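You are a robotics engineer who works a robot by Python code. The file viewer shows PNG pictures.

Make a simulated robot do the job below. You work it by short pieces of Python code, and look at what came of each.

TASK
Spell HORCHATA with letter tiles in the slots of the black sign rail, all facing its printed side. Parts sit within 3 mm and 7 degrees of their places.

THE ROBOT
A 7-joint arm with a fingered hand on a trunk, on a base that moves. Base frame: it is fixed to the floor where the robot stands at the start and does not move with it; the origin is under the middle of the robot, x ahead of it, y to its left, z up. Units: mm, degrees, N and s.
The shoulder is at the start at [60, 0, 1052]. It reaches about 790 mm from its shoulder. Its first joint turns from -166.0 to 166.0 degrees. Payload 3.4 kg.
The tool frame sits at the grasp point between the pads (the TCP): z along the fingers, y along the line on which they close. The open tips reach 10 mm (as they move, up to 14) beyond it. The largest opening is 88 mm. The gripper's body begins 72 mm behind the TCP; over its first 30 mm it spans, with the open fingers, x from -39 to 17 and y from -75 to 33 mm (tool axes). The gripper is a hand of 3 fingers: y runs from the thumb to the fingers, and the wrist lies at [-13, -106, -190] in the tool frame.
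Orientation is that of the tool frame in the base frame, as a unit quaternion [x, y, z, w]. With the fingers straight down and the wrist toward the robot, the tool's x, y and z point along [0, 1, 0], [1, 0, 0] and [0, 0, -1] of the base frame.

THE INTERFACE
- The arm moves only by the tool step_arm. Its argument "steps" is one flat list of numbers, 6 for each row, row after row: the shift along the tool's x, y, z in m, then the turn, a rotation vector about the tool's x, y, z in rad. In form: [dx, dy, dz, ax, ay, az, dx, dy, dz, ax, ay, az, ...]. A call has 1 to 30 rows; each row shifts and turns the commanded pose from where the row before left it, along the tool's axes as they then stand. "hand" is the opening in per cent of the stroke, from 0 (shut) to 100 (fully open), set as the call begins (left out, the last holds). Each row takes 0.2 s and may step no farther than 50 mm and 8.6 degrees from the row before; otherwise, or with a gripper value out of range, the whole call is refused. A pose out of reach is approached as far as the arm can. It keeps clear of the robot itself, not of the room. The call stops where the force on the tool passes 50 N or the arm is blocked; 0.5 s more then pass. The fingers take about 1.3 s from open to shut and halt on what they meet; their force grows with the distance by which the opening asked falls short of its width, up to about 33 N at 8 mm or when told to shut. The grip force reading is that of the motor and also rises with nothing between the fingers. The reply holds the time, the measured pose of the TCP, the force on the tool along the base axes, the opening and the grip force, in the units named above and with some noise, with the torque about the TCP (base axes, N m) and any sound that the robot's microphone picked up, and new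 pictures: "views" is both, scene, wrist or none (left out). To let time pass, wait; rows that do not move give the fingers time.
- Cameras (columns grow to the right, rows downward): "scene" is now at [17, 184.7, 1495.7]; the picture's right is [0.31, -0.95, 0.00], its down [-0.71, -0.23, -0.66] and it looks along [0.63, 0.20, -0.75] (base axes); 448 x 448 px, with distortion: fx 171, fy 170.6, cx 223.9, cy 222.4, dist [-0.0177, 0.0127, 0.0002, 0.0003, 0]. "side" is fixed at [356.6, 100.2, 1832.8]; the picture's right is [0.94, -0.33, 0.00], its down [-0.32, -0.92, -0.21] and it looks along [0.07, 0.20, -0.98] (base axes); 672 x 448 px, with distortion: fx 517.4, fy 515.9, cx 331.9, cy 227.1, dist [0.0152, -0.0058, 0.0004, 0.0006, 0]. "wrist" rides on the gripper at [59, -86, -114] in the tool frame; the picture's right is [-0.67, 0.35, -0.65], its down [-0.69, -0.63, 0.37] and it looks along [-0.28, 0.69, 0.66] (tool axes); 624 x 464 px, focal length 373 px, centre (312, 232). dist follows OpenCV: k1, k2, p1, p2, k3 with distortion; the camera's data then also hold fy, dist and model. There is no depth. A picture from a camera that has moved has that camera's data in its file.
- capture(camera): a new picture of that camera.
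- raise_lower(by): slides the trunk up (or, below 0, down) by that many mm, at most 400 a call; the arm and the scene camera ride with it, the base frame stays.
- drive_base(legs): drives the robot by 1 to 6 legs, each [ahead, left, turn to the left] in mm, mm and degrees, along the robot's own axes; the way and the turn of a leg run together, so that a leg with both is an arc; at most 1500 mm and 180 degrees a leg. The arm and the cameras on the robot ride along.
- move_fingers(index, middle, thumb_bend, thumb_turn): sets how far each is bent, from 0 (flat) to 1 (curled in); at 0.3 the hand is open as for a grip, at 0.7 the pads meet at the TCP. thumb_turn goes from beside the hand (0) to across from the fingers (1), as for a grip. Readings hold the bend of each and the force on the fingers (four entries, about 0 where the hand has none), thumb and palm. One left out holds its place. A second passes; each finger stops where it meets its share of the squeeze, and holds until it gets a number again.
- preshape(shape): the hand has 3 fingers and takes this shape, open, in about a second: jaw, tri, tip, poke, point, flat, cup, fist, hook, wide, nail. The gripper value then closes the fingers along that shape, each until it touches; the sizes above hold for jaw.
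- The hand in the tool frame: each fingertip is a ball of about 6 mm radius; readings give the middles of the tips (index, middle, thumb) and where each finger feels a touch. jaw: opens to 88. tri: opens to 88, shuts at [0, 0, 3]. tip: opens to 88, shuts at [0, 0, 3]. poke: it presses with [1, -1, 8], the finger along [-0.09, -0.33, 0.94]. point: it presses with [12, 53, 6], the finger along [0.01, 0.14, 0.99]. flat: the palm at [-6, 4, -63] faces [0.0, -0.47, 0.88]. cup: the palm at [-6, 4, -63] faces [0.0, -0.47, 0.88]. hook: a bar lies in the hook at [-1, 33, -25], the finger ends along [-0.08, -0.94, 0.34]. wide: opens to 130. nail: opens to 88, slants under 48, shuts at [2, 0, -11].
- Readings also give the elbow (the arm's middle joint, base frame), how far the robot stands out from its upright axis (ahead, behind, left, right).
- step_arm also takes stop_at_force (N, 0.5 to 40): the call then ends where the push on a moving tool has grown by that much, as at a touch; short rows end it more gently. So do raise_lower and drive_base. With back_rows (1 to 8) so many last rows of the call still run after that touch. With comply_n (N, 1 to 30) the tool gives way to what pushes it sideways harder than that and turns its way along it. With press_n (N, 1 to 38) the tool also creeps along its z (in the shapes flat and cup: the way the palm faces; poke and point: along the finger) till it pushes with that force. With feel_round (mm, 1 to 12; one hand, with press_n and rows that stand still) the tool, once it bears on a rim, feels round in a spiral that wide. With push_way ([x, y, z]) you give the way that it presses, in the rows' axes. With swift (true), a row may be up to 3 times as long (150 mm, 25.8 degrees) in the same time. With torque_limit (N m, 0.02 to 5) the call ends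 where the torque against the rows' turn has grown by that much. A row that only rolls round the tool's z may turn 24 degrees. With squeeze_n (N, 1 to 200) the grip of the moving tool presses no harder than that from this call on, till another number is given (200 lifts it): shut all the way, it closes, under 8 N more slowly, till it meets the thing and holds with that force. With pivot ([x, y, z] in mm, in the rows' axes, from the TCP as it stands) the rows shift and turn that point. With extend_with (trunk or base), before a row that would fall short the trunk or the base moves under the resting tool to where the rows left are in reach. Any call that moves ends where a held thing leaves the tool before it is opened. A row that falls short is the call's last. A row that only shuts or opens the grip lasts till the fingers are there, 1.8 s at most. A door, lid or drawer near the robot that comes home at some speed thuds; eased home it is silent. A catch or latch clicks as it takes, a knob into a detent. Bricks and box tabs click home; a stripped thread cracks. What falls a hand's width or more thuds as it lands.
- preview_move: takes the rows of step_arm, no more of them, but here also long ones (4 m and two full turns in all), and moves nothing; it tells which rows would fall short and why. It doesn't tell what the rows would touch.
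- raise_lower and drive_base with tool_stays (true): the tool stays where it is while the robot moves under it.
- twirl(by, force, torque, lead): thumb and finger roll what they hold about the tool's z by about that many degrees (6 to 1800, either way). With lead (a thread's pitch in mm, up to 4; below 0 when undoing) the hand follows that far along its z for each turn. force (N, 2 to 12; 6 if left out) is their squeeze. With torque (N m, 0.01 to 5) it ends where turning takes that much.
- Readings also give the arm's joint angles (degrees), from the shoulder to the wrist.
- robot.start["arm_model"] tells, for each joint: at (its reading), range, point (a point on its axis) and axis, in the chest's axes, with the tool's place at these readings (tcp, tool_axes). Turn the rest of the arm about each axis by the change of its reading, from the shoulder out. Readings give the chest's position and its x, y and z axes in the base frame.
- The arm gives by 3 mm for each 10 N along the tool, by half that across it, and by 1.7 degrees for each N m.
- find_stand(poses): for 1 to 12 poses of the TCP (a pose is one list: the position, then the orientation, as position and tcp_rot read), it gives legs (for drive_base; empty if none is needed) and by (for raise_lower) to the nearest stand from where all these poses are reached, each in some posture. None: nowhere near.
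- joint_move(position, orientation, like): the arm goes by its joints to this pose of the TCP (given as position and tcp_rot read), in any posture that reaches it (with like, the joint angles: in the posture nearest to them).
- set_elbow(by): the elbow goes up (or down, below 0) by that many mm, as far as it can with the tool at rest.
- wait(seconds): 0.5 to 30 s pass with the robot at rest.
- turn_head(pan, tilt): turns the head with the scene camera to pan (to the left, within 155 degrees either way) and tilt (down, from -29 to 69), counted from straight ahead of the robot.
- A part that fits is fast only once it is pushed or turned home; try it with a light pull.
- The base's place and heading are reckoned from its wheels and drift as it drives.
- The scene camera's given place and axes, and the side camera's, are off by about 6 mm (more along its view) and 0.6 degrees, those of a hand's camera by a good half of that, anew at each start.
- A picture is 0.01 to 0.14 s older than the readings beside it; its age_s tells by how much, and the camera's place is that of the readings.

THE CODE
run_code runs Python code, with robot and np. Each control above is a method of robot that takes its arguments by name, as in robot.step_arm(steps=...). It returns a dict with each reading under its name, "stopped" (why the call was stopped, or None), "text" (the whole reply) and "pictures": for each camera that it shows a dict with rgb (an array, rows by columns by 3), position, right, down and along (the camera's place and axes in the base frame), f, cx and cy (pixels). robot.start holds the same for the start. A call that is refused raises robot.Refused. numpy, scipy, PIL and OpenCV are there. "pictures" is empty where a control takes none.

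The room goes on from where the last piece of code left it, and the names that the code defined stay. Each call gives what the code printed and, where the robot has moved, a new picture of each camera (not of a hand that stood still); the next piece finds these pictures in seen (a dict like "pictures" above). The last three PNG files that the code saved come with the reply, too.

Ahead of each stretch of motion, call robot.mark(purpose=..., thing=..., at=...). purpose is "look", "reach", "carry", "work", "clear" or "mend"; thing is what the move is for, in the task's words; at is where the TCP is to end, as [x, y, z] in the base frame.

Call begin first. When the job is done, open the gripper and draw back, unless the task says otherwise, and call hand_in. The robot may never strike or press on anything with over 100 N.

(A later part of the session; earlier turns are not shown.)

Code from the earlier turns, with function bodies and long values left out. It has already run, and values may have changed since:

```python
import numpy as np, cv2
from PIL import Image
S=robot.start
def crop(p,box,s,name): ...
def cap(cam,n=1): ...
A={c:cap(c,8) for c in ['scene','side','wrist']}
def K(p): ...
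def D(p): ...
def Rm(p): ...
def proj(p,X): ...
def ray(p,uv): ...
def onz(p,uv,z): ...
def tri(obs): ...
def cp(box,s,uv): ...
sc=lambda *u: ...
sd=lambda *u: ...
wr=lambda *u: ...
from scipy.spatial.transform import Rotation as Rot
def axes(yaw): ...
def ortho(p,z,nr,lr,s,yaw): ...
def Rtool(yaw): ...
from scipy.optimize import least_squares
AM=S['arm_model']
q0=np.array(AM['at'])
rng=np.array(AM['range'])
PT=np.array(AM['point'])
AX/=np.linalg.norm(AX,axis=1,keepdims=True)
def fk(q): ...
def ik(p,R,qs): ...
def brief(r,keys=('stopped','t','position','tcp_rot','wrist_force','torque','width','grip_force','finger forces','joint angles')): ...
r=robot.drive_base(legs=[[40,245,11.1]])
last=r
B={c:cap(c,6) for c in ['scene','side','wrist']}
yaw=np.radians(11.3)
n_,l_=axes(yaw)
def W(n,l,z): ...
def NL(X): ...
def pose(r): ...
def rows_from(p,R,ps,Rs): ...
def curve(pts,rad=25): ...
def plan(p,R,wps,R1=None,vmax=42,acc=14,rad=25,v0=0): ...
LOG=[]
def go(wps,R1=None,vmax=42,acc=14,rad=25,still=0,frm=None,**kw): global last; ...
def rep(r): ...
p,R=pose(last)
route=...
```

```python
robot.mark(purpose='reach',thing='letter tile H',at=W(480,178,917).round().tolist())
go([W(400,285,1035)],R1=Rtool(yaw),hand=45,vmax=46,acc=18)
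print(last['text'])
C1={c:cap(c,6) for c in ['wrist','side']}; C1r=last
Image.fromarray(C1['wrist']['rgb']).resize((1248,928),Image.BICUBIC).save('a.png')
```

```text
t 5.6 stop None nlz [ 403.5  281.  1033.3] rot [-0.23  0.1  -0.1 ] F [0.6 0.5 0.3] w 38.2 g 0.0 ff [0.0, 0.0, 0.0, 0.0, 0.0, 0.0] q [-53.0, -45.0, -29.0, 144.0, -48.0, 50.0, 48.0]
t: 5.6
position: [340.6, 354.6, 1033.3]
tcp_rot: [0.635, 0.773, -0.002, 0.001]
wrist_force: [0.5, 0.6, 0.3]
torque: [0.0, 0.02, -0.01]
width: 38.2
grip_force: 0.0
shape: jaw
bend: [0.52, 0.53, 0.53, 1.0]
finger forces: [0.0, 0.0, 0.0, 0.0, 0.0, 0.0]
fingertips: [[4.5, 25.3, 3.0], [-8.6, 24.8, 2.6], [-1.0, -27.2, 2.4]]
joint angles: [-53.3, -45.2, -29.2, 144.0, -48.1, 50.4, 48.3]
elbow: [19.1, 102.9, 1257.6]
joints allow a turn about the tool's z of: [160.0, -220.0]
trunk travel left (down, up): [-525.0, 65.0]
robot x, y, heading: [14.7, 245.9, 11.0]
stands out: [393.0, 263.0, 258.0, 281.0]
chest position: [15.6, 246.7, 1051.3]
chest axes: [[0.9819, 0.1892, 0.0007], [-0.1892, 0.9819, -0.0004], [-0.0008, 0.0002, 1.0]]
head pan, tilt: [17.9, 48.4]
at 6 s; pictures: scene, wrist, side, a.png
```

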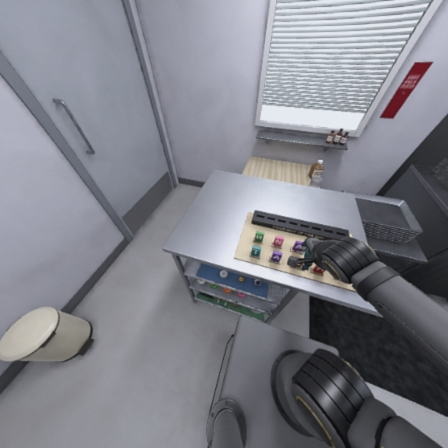

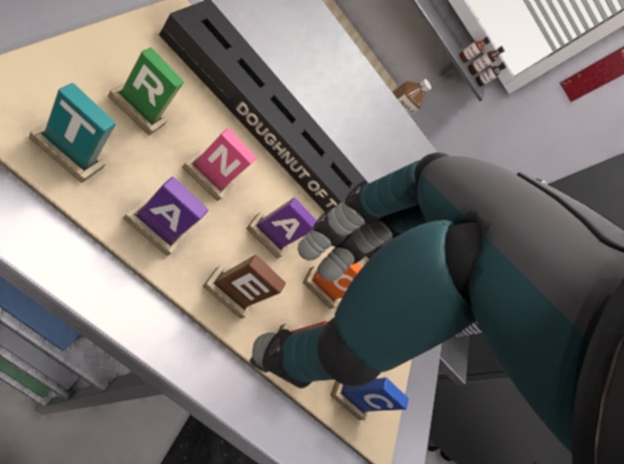

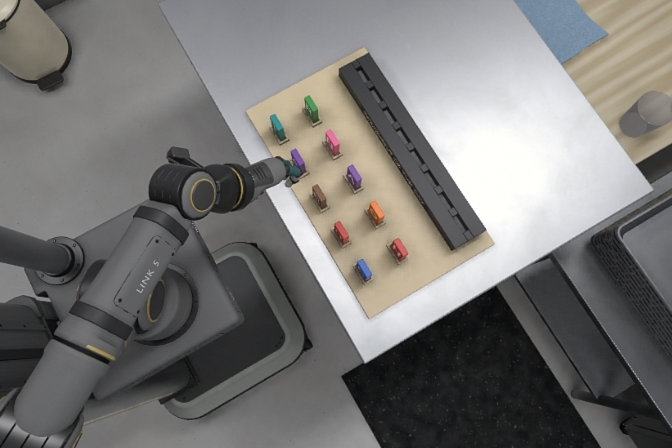

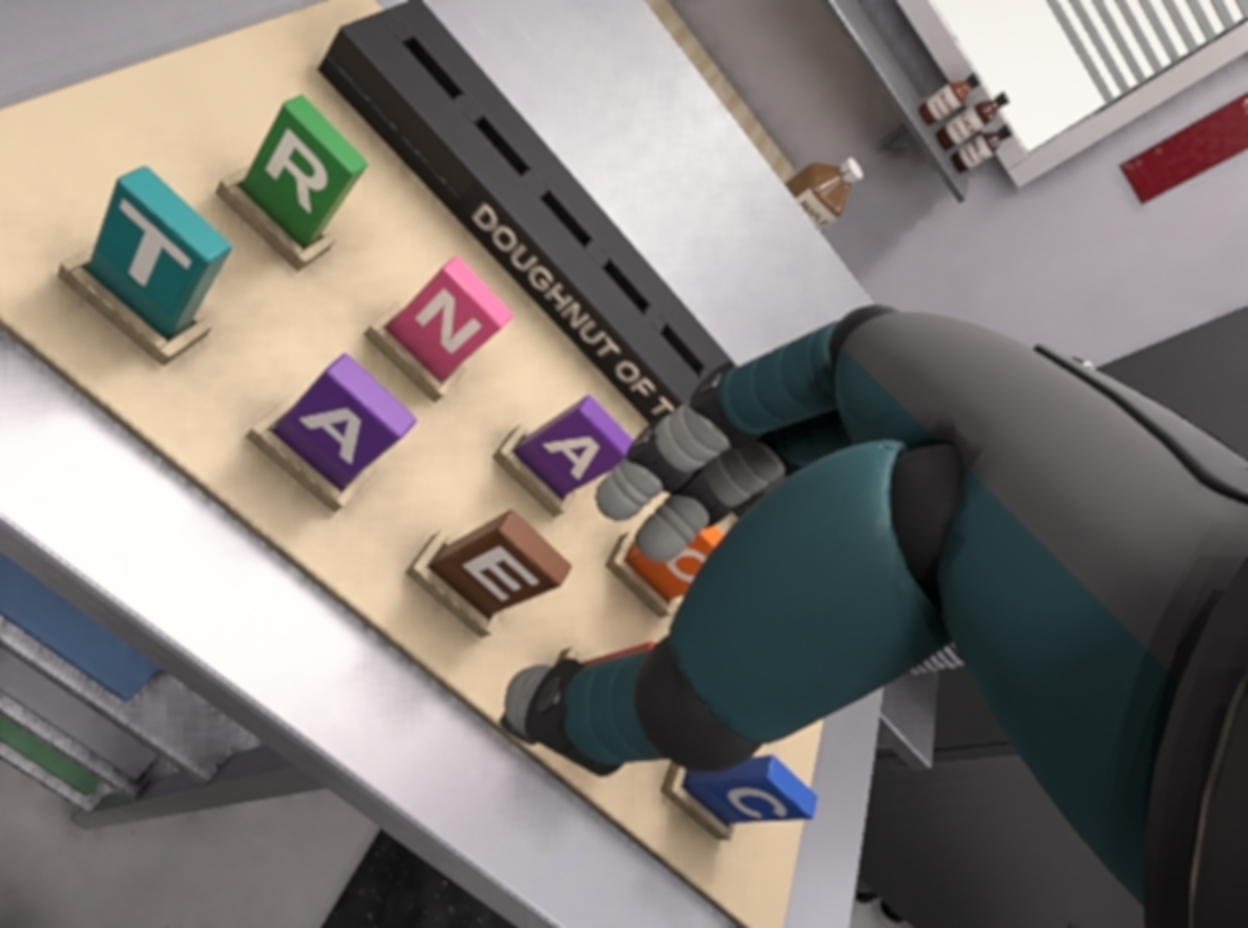

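```python
from scipy.ndimage import map_coordinates, gaussian_filter
# camera in tool frame (as given)
p0,R0=pose(S); w0=S['pictures']['wrist']
for rr,ww in [(S,w0),(C1r,C1['wrist'])]:
    p,R=pose(rr); print((R.T@(ww['position']-p)).round(2),(Rm(ww)@R).round(4).tolist())
CT=R0.T@(w0['position']-p0); CR=Rm(w0)@R0
names=['R','N','A2','O','H2','T','A1','E','H1','C']
G=dict(yaw=11.3,nr=678.,lr=254.,RL=414.,RD=68.,zr=903.,zm=878.,sp=50.,sl=36.,sw=13.5,nf=480.,nb=555.,l0=256.,tp=80.,tw=34.,tt=12.,zt=930.,hz=884.,hw=43.,ht=21.)
for k in names: G['dn'+k]=0.;G['dl'+k]=0.
def tile_nl(G,k):
    i=names.index(k); return (G['nb'] if i<5 else G['nf'])+G['dn'+k], G['l0']+(2-i%5)*G['tp']+G['dl'+k]
def slot_nl(G,i): return G['nr'],G['lr']+(3.5-i)*G['sp']
PIV=np.array([600.,254,0])
def B2W(G,X):
    a,b=axes(np.radians(G['yaw'])); X=np.array(X,float)-PIV
    return W(*PIV)+X[...,0:1]*a+X[...,1:2]*b+X[...,2:3]*np.array([0,0,1.])
def W2B(G,X):
    a,b=axes(np.radians(G['yaw'])); X=np.array(X,float)-W(*PIV)
    return np.stack([X@a,X@b,X[...,2]],-1)+PIV
def rect(n,l,dn,dl,z):
    c=[(n-dn/2,l+dl/2,z),(n-dn/2,l-dl/2,z),(n+dn/2,l-dl/2,z),(n+dn/2,l+dl/2,z)]
    return [(c[i],c[(i+1)%4]) for i in range(4)]
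def model(G,present=names):
    E=[];tags=[];boxes=[]
    E+=rect(G['nr'],G['lr'],G['RD'],G['RL'],G['zr']); tags+=['rail']*4
    r=rect(G['nr'],G['lr'],G['RD'],G['RL'],G['zm']); E+=[r[0],r[1],r[3]]; tags+=['railb']*3
    boxes.append((G['nr'],G['lr'],G['RD'],G['RL'],G['zm'],G['zr']))
    for i in range(8):
        E+=rect(*slot_nl(G,i),G['sw'],G['sl'],G['zr']); tags+=['s%d'%i]*4
    for k in present:
        n,l=tile_nl(G,k); r=rect(n,l,G['tt'],G['tw'],G['zt']); E+=r
        E+=[(e[0],(e[0][0],e[0][1],G['hz']+5)) for e in r]; tags+=[k]*8
        boxes.append((n,l,G['tt'],G['tw'],G['zm'],G['zt']))
    return np.array(E,float),tags,np.array(boxes)
def visible(Xb,cb,boxes):
    d=cb-Xb; ok=np.ones(len(Xb),bool)
    for n,l,dn,dl,z0,z1 in boxes:
        lo=np.array([n-dn/2,l-dl/2,z0])+.2; hi=np.array([n+dn/2,l+dl/2,z1])-.2
        t0=(lo-Xb)/d;t1=(hi-Xb)/d
        a=np.minimum(t0,t1).max(1);b=np.maximum(t0,t1).min(1)
        ok&=~((a<b)&(b>0)&(a<1))
    return ok
def corr(p,x):
    q=dict(p); R=Rm(p); R2=Rot.from_rotvec(np.radians(x[3:6])).as_matrix()@R
    q['position']=p['position']+x[:3]@R; q['right'],q['down'],q['along']=R2; return q
def draw(p,G,name,s=2,present=names,box=None,extra=None):
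    im=cv2.resize(p['rgb'],None,fx=s,fy=s,interpolation=cv2.INTER_CUBIC)
    E,tags,bx=model(G,present); t=np.linspace(0,1,12)[:,None]
    X=np.concatenate([a+(b-a)*t for a,b in E]); X=X[visible(X,W2B(G,p['position']),bx)]
    Xw=B2W(G,X); Xw=Xw[(Xw-p['position'])@p['along']>20]
    for u in (proj(p,Xw)+.5)*s-.5:
        if abs(u).max()<1e4: cv2.circle(im,tuple(np.round(u).astype(int).tolist()),1,(255,255,0),-1)
    if extra is not None:
        for u in (proj(p,extra)+.5)*s-.5: cv2.circle(im,tuple(np.round(u).astype(int).tolist()),1,(0,255,255),-1)
    if box: im=im[box[1]*s:box[3]*s,box[0]*s:box[2]*s]
    Image.fromarray(im).save(name)
draw(C1['wrist'],G,'a.png'); draw(A['side'],G,'b.png',4,box=(230,30,510,330)); draw(A['wrist'],G,'c.png',3,box=(50,0,400,280))
```

```text
[  57.67  -84.38 -111.66] [[-0.6723, 0.3462, -0.6544], [-0.6834, -0.63, 0.3689], [-0.2846, 0.6952, 0.6602]]
[  58.98  -86.81 -113.98] [[-0.6702, 0.3486, -0.6552], [-0.6852, -0.6299, 0.3657], [-0.2851, 0.6941, 0.6609]]
at 6 s; pictures: a.png, b.png, c.png
```

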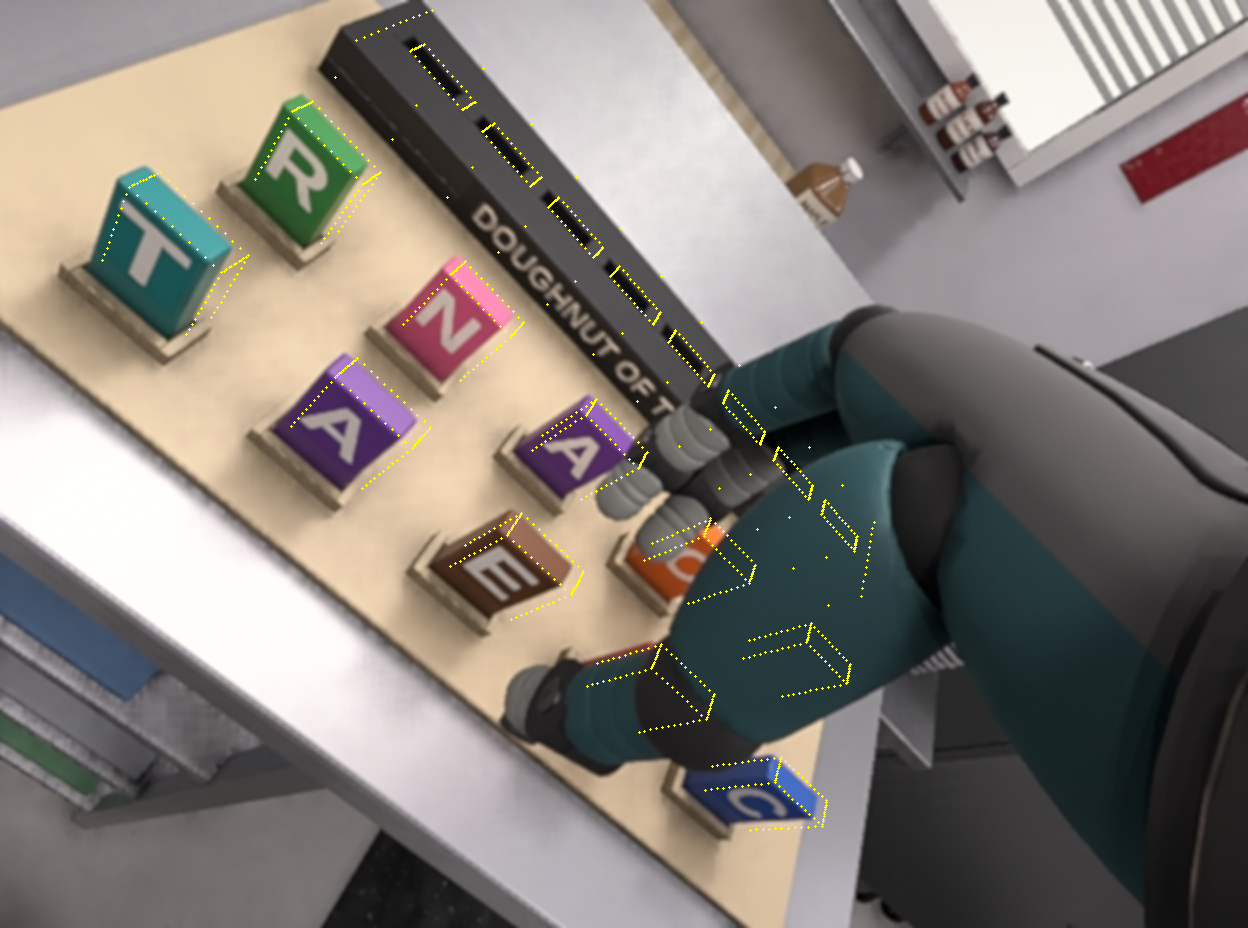

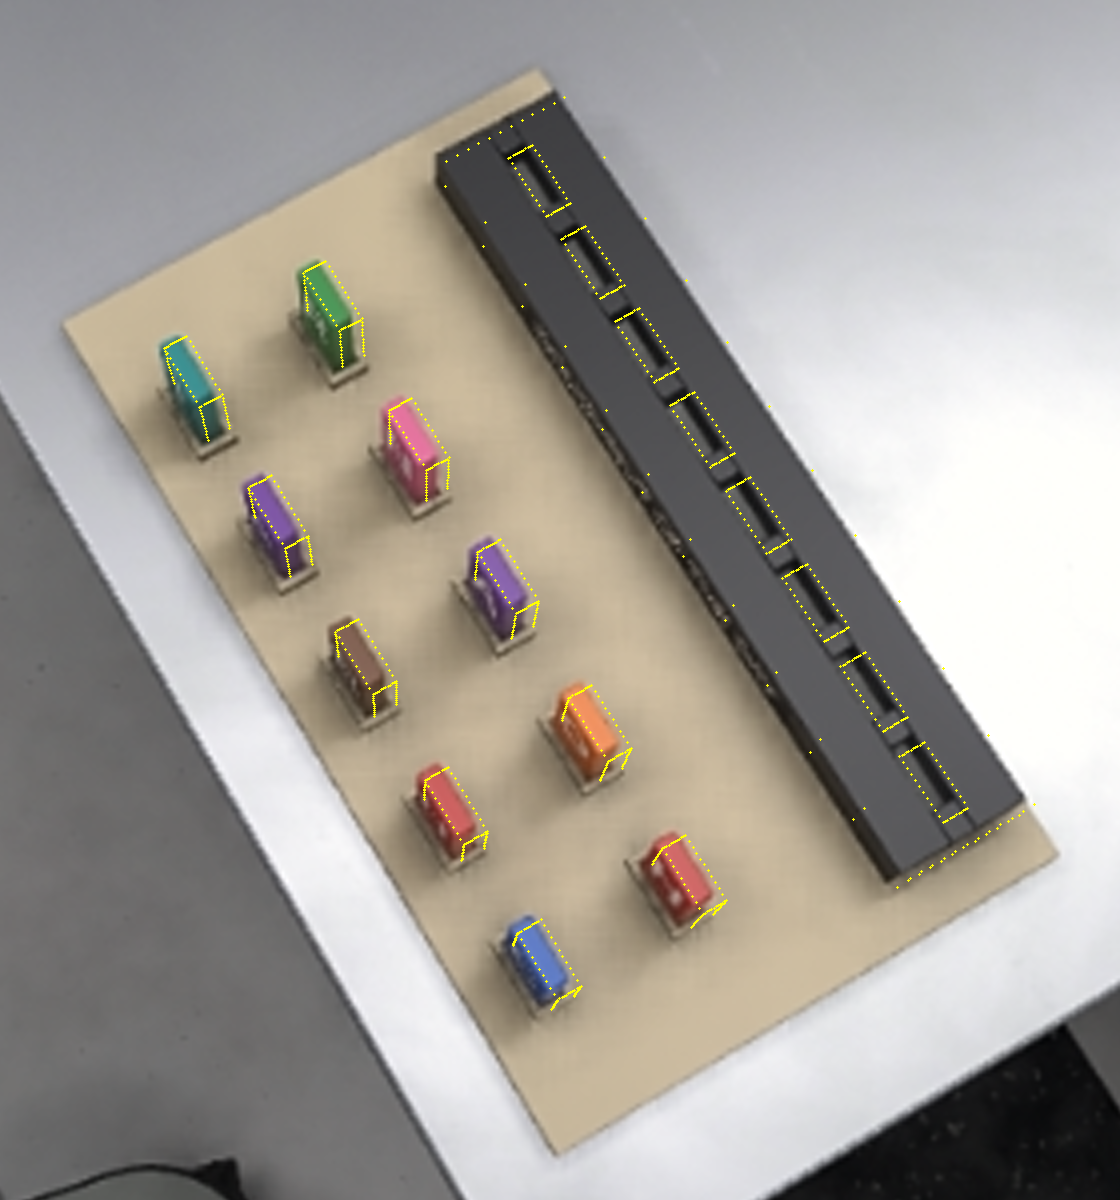

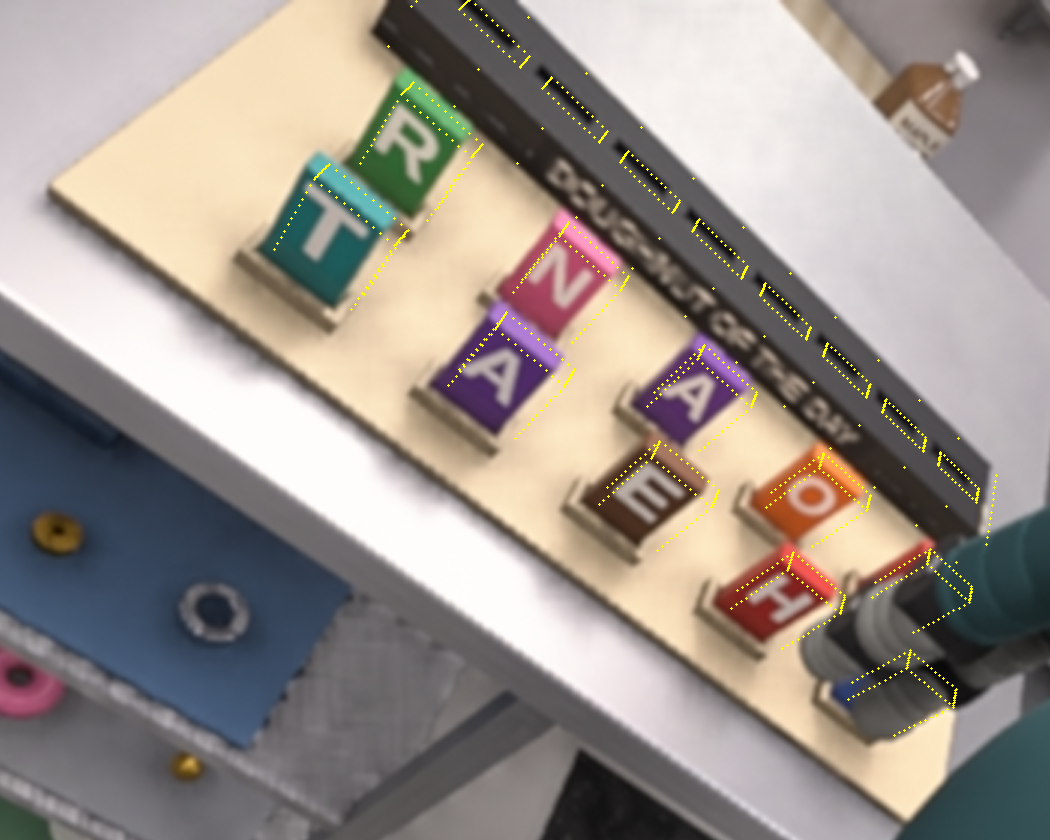

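```python
def polymask(shape,polys,grow=4):
    m=np.zeros(shape[:2],np.uint8)
    for P_ in polys: cv2.fillPoly(m,[np.array(P_,np.int32)],1)
    return cv2.dilate(m,np.ones((2*grow+1,2*grow+1),np.uint8))>0
HM_open=polymask((464,624),[[(316,212),(335,195),(365,180),(430,150),(500,160),(624,200),(624,464),(215,464),(218,400),(270,355),(330,305),(365,250),(340,250),(320,232)]])
HM_45=polymask((464,624),[[(297,245),(312,225),(355,183),(435,150),(500,160),(624,200),(624,464),(540,464),(470,322),(385,372),(355,386),(320,380),(300,390),(250,365),(255,335),(325,320),(345,285),(320,280),(316,260),(300,260)]])
def measure(p,G,present,mask=None,rng_=3,step=2.5,use=None):
    E,tags,bx=model(G,present); img=p.get('f32',p['rgb']).astype(np.float32)
    img=np.stack([gaussian_filter(img[...,c],.6) for c in range(3)],-1); H,Wd=img.shape[:2]
    cb=W2B(G,p['position']); out=[]
    ds=np.arange(-rng_-1,rng_+1.01,.25)
    for j,(a,b) in enumerate(E):
        if use is not None and not use(tags[j],j): continue
        L=np.linalg.norm(b-a); t=np.linspace(0,1,max(3,int(L/2)))
        X=a+(b-a)*t[:,None]; Xw=B2W(G,X); fr=(Xw-p['position'])@p['along']>30
        if fr.sum()<2: continue
        u=proj(p,Xw[fr]); Lp=np.linalg.norm(u[-1]-u[0])
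        if Lp<4: continue
        m=min(.4,max(2.2/Lp,1.5/L)); N=int(np.clip(Lp*(1-2*m)/step,2,60)); t=np.linspace(m,1-m,N)
        X=a+(b-a)*t[:,None]; Xw=B2W(G,X); ok=visible(X,cb,bx)&((Xw-p['position'])@p['along']>30)
        if not ok.any(): continue
        t=t[ok];X=X[ok]; u=proj(p,B2W(G,X)); u2=proj(p,B2W(G,X+(b-a)/L)); d=u2-u; d/=np.linalg.norm(d,axis=1,keepdims=True); nn=np.c_[-d[:,1],d[:,0]]
        for ti,ui,ni,di in zip(t,u,nn,d):
            if not(5<ui[0]<Wd-5 and 5<ui[1]<H-5): continue
            if mask is not None and mask[int(ui[1]),int(ui[0])]: continue
            pr=0
            for o in(-.8,0,.8):
                q=ui+ds[:,None]*ni+o*di; pr=pr+np.stack([map_coordinates(img[...,c],[q[:,1],q[:,0]],order=1) for c in range(3)],-1)/3
            g=np.linalg.norm(pr[4:]-pr[:-4],axis=1); x=ds[2:-2]
            pk=[i for i in range(1,len(g)-1) if g[i]>=g[i-1] and g[i]>g[i+1] and g[i]>4]
            if not pk: continue
            i=max(pk,key=lambda i:g[i]**.5*np.exp(-.5*(x[i]/(rng_*.8))**2))
            off=x[i]+.25*.5*(g[i-1]-g[i+1])/(g[i-1]-2*g[i]+g[i+1]-1e-9)
            out.append((j,ti,*(ui+off*ni),*ni,g[i]))
    return np.array(out)
def eres(p,G,present,M,E=None):
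    if E is None: E=model(G,present)[0]
    j=M[:,0].astype(int); X=E[j,0]+(E[j,1]-E[j,0])*M[:,1:2]
    return ((proj(p,B2W(G,X))-M[:,2:4])*M[:,4:6]).sum(1)
def bundle(views,G,free,he,its=(5,3,2,1.5),hesig=(2.5,.3)):
    G=dict(G); Gp=dict(G)
    for rg in its:
        for v in views:
            v['M']=measure(corr(v['p'],v['x']+(he if v['w'] else 0)),G,v['present'],v.get('mask'),rg)
        x0=np.r_[[G[k] for k in free],he,np.concatenate([v['x'] for v in views])]; nf=len(free)
        def f(x):
            g=dict(G); g.update(zip(free,x[:nf])); h=x[nf:nf+6]; r=[h/np.repeat(hesig,3)]
            r.append([g[k]/.3 for k in free if k[:2] in('dn','dl')])
            for i,v in enumerate(views):
                xv=x[nf+6+6*i:nf+12+6*i]; r.append(xv/np.repeat(v['sig'],3))
                e=eres(corr(v['p'],xv+(h if v['w'] else 0)),g,v['present'],v['M'])/.35
                r.append(np.sign(e)*np.sqrt(np.log1p(e*e))*.5)
            return np.concatenate(r)
        s=least_squares(f,x0,method='lm'); x=s.x; G.update(zip(free,x[:nf])); he=x[nf:nf+6]
        for i,v in enumerate(views): v['x']=x[nf+6+6*i:nf+12+6*i]
    for v in views:
        e=eres(corr(v['p'],v['x']+(he if v['w'] else 0)),G,v['present'],v['M']); print(v['name'],len(e),'med',np.median(abs(e)).round(2),v['x'].round(2))
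    print('he',he.round(2)); print({k:round(G[k],2) for k in free})
    return G,he
G.update(l0=259.5,nf=478.5,nb=553.5,nr=676.5,lr=257.,tw=32.5,tt=11.5,sl=34.5,sw=13)
V=[dict(name='side',p=A['side'],w=0,x=np.zeros(6),sig=(8,.7),present=names),
   dict(name='wA',p=A['wrist'],w=1,x=np.zeros(6),sig=(3,.3),present=names,mask=HM_open),
   dict(name='wB',p=B['wrist'],w=1,x=np.zeros(6),sig=(1,.1),present=names,mask=HM_open),
   dict(name='wC1',p=C1['wrist'],w=1,x=np.zeros(6),sig=(.5,.07),present=names,mask=HM_45)]
base=['yaw','nr','lr','RL','RD','zr','zm','sp','sl','sw','nf','nb','l0','tp','tw','tt','zt']
import time;t0=time.time()
G,he=bundle(V,G,base,np.zeros(6)); print(time.time()-t0)
draw(corr(V[3]['p'],V[3]['x']+he),G,'a.png'); draw(corr(V[0]['p'],V[0]['x']),G,'b.png',4,box=(230,30,510,330)); draw(corr(V[1]['p'],V[1]['x']+he),G,'c.png',3,box=(50,0,400,280))
```

```text
side 513 med 0.18 [-8.13  8.16  2.67 -0.55 -0.56  0.14]
wA 583 med 0.21 [ 1.05  0.67 -0.76  0.18  0.11  0.04]
wB 37 med 0.16 [ 0.37 -0.03 -0.29 -0.03 -0.04  0.01]
wC1 664 med 0.19 [-0.1  -0.05  0.11  0.02  0.02  0.  ]
he [ 0.61 -1.01  0.5   0.23  0.14  0.11]
{'yaw': np.float64(11.32), 'nr': np.float64(679.0), 'lr': np.float64(260.47), 'RL': np.float64(418.97), 'RD': np.float64(69.32), 'zr': np.float64(899.49), 'zm': np.float64(871.36), 'sp': np.float64(50.0), 'sl': np.float64(35.25), 'sw': np.float64(11.27), 'nf': np.float64(479.28), 'nb': np.float64(554.07), 'l0': np.float64(260.92), 'tp': np.float64(79.6), 'tw': np.float64(32.87), 'tt': np.float64(10.99), 'zt': np.float64(929.18)}
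13.494724750518799
at 6 s; pictures: a.png, b.png, c.png
```

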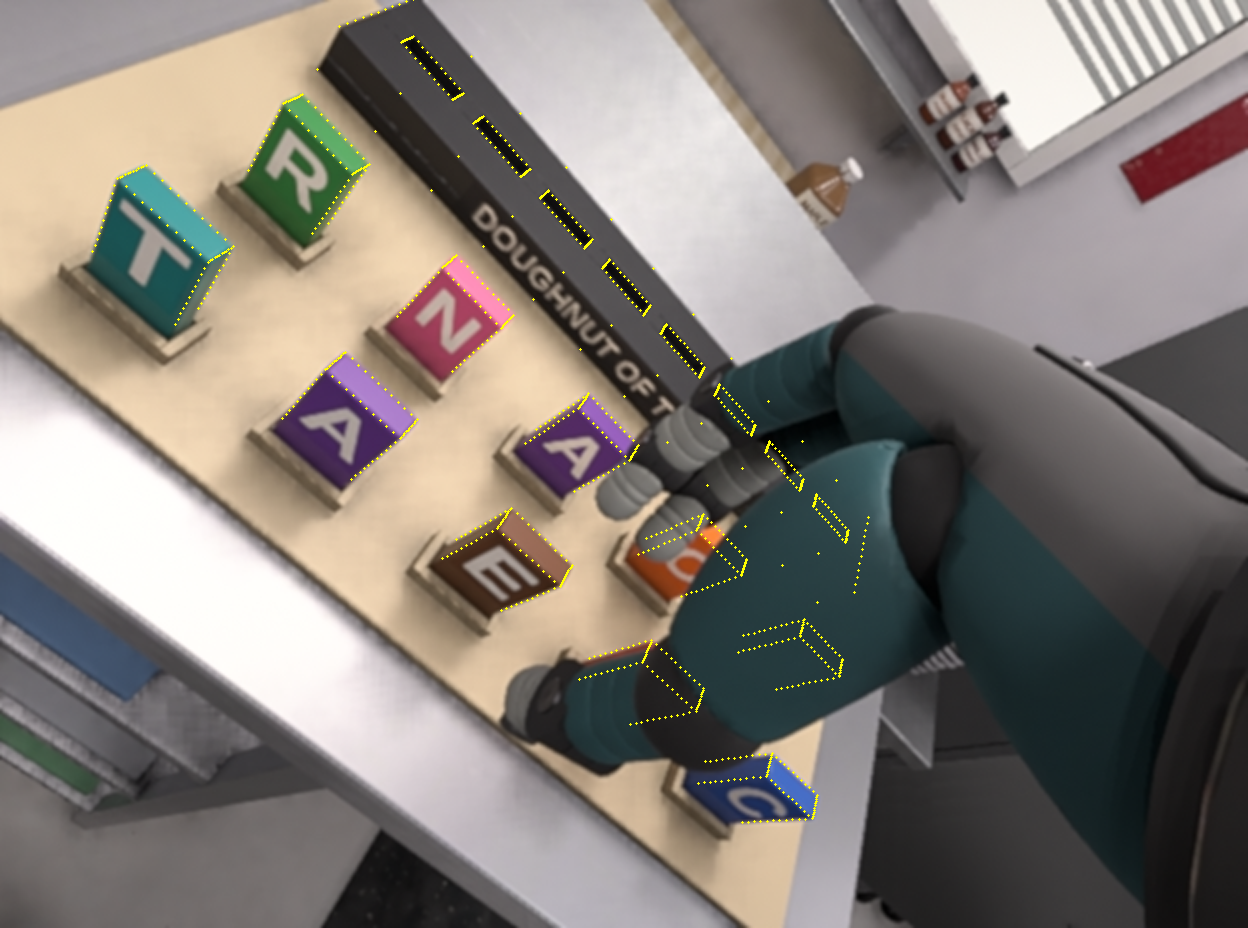

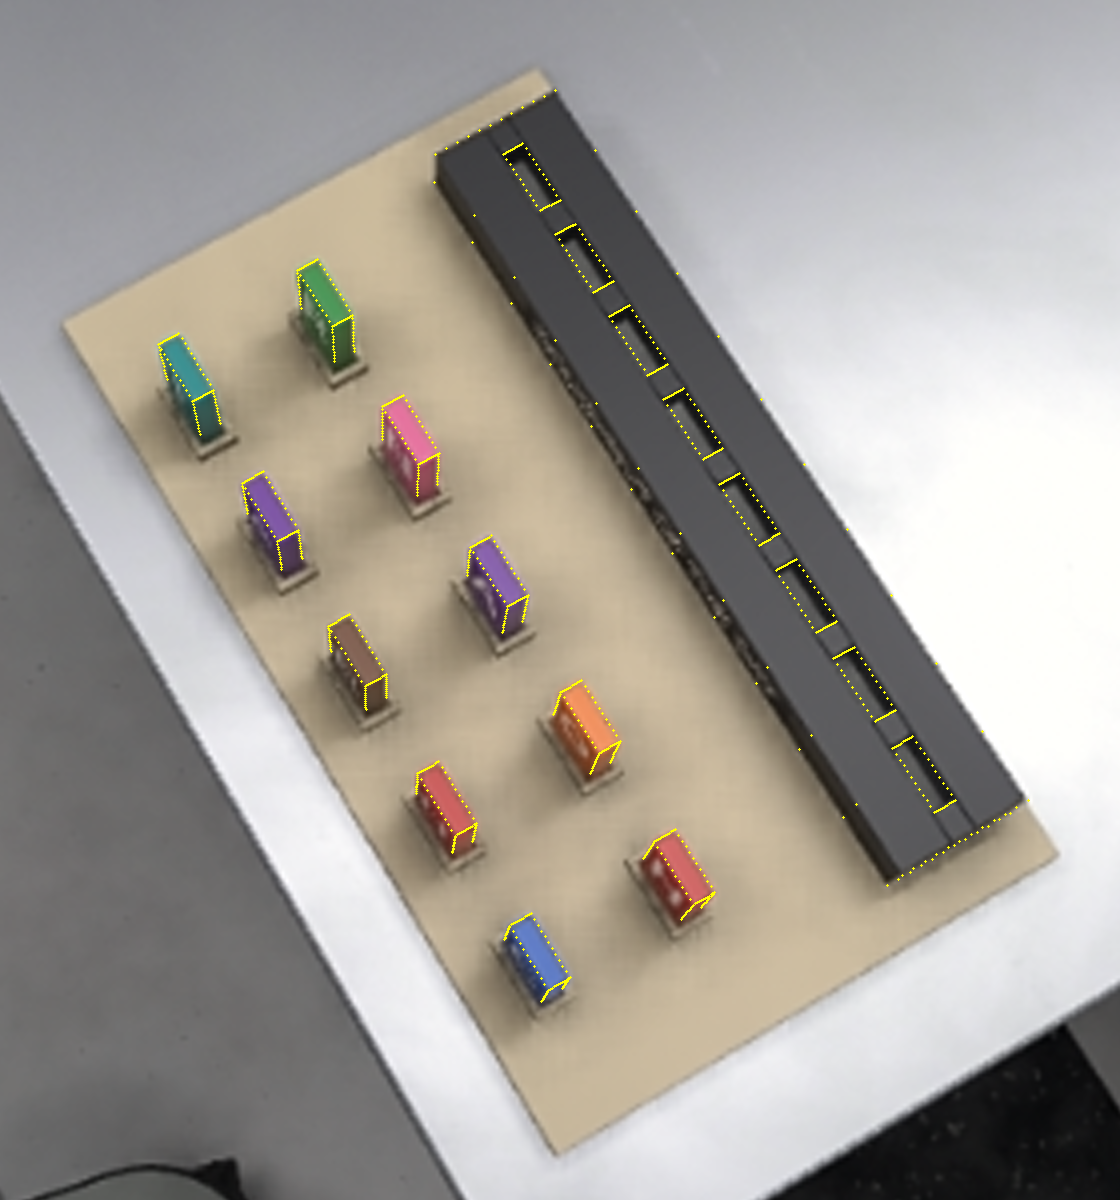

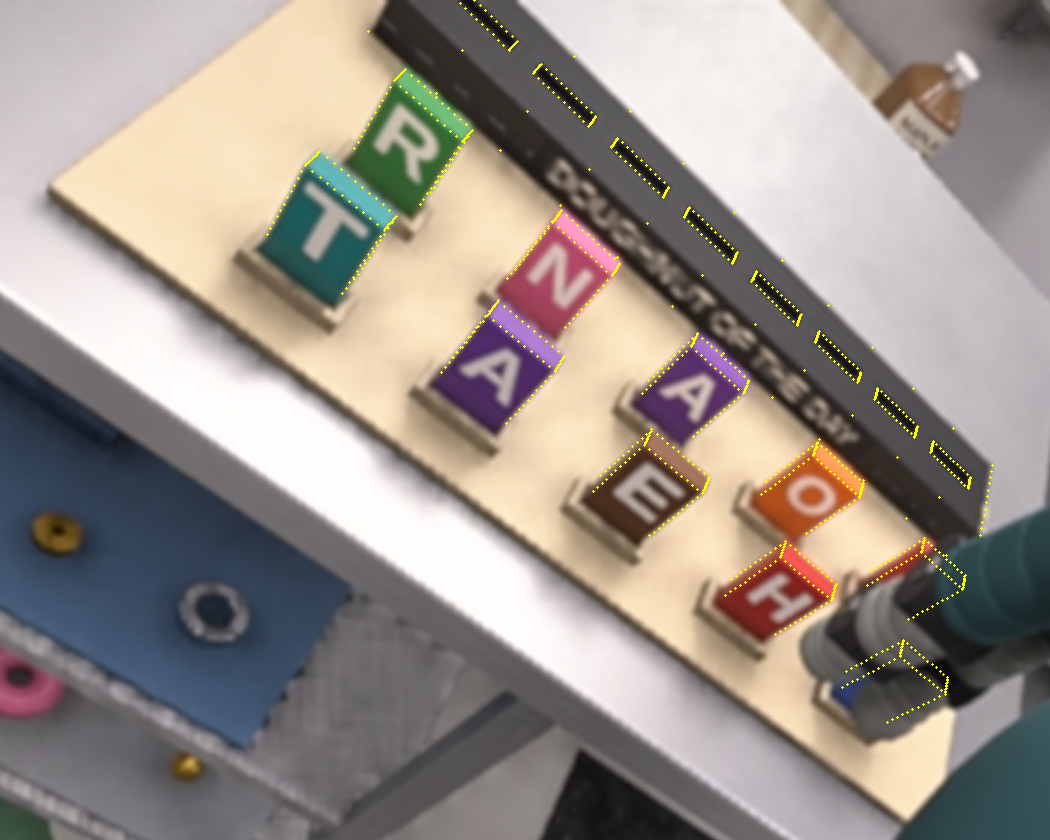

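```python
def toolcam(ct,cr,x=np.zeros(6)):
    return corr(dict(position=np.array(ct,float),right=cr[0],down=cr[1],along=cr[2],f=373.4,cx=312.,cy=232.),x)
def ball(c,cam,r=6,N=40):
    d=np.array(c)-cam['position']; L=np.linalg.norm(d); d/=L; a=np.cross(d,[0,0,1.]); a/=np.linalg.norm(a); b=np.cross(d,a)
    t=np.linspace(0,2*np.pi,N,endpoint=False)[:,None]; return np.array(c)+r/np.sqrt(1-(r/L)**2)*(np.cos(t)*a+np.sin(t)*b)
def drawtips(p,tips,cam,name,box,s=6,extra=None):
    im=cv2.resize(p['rgb'],None,fx=s,fy=s,interpolation=cv2.INTER_CUBIC)
    for c in tips:
        for u in (proj(cam,ball(c,cam))+.5)*s-.5: cv2.circle(im,tuple(np.round(u).astype(int).tolist()),1,(255,255,0),-1)
    if extra is not None:
        for u in (proj(cam,extra)+.5)*s-.5: cv2.circle(im,tuple(np.round(u).astype(int).tolist()),1,(0,255,255),-1)
    Image.fromarray(im[box[1]*s:box[3]*s,box[0]*s:box[2]*s]).save(name)
p,R=pose(C1r); CR=Rm(C1['wrist'])@R; CT=np.array([59,-86,-114.])
tc=toolcam(CT,CR,np.r_[0,0,0,he[3:]])
drawtips(C1['wrist'],C1r['fingertips'],tc,'a.png',(235,200,400,400))
drawtips(A['wrist'],S['fingertips'],tc,'b.png',(200,180,400,450),5)
for i in range(4):
    w=robot.capture(camera='wrist')['pictures']['wrist']; print(w['position'],w['right'],w['age_s'])
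print(C1['wrist']['position'], seen['wrist']['position'])
```

```text
[ 244.1  396.1 1147.2] [ 0.4727 -0.5869  0.6573] 0.094
[ 244.1  396.1 1147.2] [ 0.4727 -0.5869  0.6573] 0.094
[ 244.1  396.1 1147.2] [ 0.4727 -0.5869  0.6573] 0.094
[ 244.1  396.1 1147.2] [ 0.4727 -0.5869  0.6573] 0.094
[ 244.1  396.1 1147.2] [ 244.1  396.1 1147.2]
at 6 s; pictures: a.png, b.png
```

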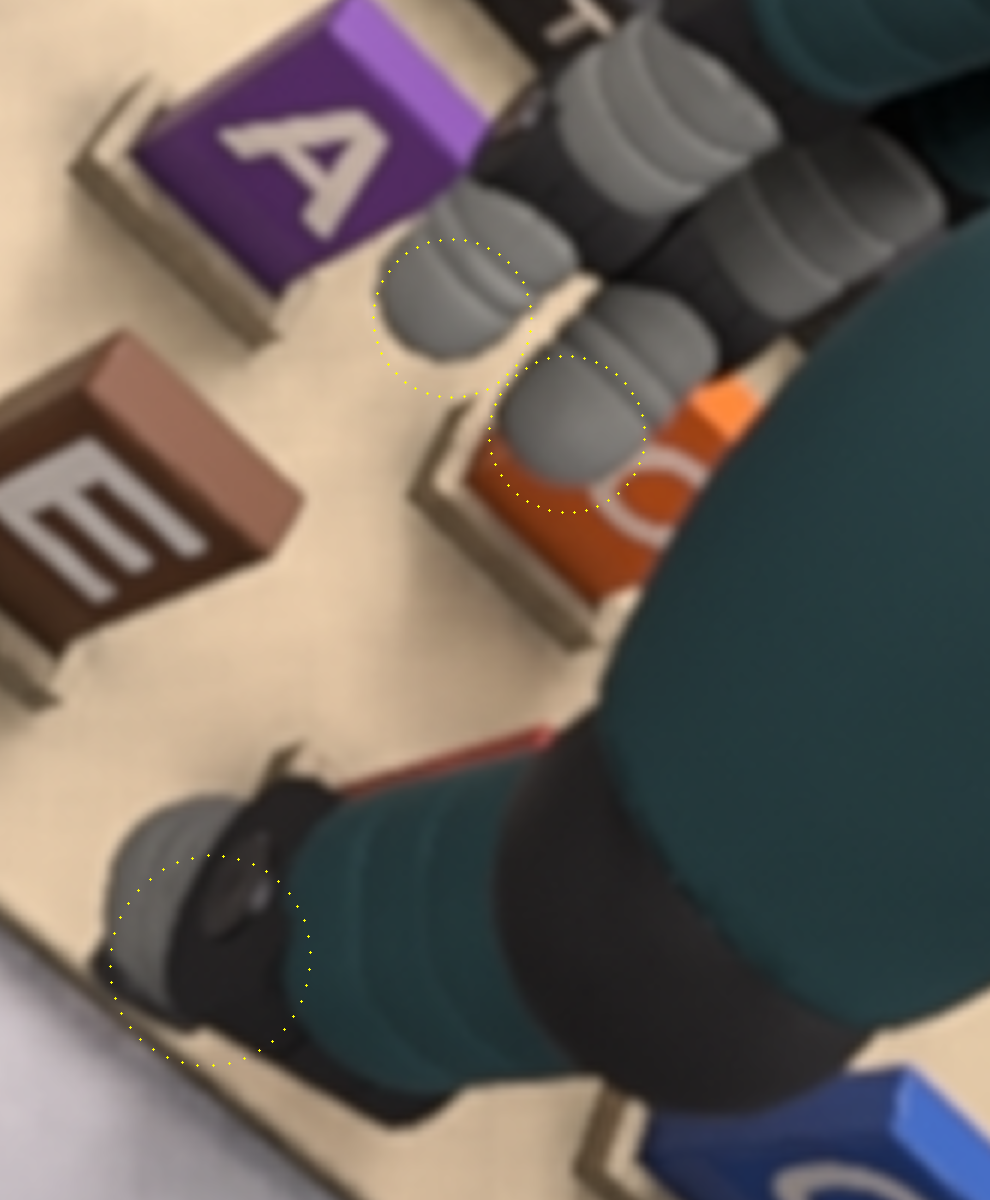

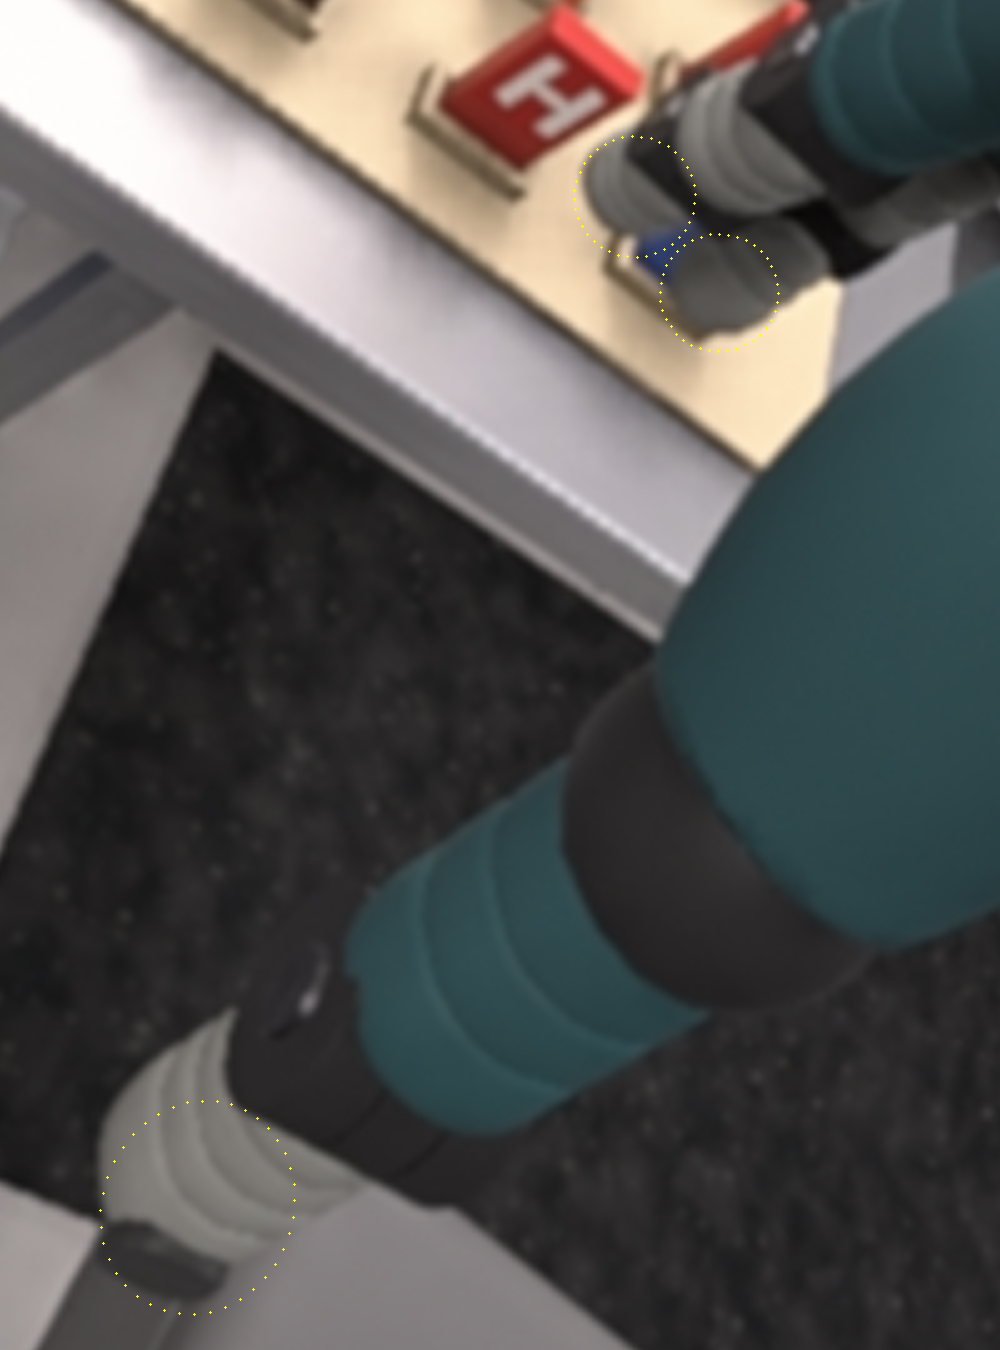

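```python
def camtool(rr,ww):
    p,R=pose(rr); return (R.T@(ww['position']-p)).round(2)
print(camtool(S,w0),camtool(r,B['wrist']),camtool(C1r,C1['wrist']))
def fkw(rr):
    a,b,_=fk(np.array(rr['joint angles'])); Cx=np.array(rr['chest axes']).T
    return np.array(rr['chest position'])+Cx@a, Cx@b
for rr,ww in [(S,w0),(r,B['wrist']),(C1r,C1['wrist'])]:
    a,b=fkw(rr); p,R=pose(rr); print('fk',NL(a).round(1),'read',NL(p).round(1),'cam',NL(ww['position']-R@CT).round(1))
```

```text
[  57.67  -84.38 -111.66] [  58.14  -86.34 -112.5 ] [  58.98  -86.81 -113.98]
fk [ 183.2  297.6 1133.6] read [ 181.8  300.4 1133.3] cam [ 183.1  298.8 1131. ]
fk [ 189.4  567.2 1131.5] read [ 187.2  567.7 1132.5] cam [ 186.8  566.9 1131. ]
fk [ 403.1  280.6 1033.4] read [ 403.5  281.  1033.3] cam [ 402.7  281.  1033.3]
at 6 s; pictures: none, as the robot has not moved
```

```python
he_new=np.r_[0.,1.5,0.,he[3:]]
dW=(he_new-he)[:3]@Rm(C1['wrist']); dB=NL(dW); print(dB)
for k in('nr','nf','nb'): G[k]+=dB[0]
for k in('lr','l0'): G[k]+=dB[1]
for k in('zr','zm','zt'): G[k]+=dB[2]
G['hz']=G['zm']+7; he=he_new
V[0]['x'][:3]+=Rm(V[0]['p'])@dW
def tileW(k,z): return B2W(G,[*tile_nl(G,k),z])
def slotW(i,z): return B2W(G,[*slot_nl(G,i),z])
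OFF=W(0.7,1.5,0)
tgt=tileW('H1',G['zt']+27)+OFF; print(NL(tgt))
go([tgt+[0,0,30],tgt],R1=Rtool(yaw),rad=40,acc=12)
C2={c:cap(c,6) for c in ['wrist']}; C2r=last; print(camtool(last,C2['wrist']), NL(fkw(last)[0]))
draw(corr(C2['wrist'],he),G,'a.png')
```

```text
[-2.14293468 -1.16903436 -0.97750101]
[477.86576609 181.60187417 955.20324916]
t 7.6 stop None nlz [475.6 184.5 954.4] rot [ 0.18  0.15 -0.02] F [-0.1 -0.3  0.2] w 38.2 g 0.0 ff [0.0, 0.1, 0.0, 0.0, 0.1, 0.1] q [-63.0, -31.0, -70.0, 138.0, -57.0, 25.0, 34.0]
[  59.01  -85.76 -113.6 ] [477.06648643 183.57223747 954.80615512]
at 8 s; pictures: scene, wrist, side, a.png
```

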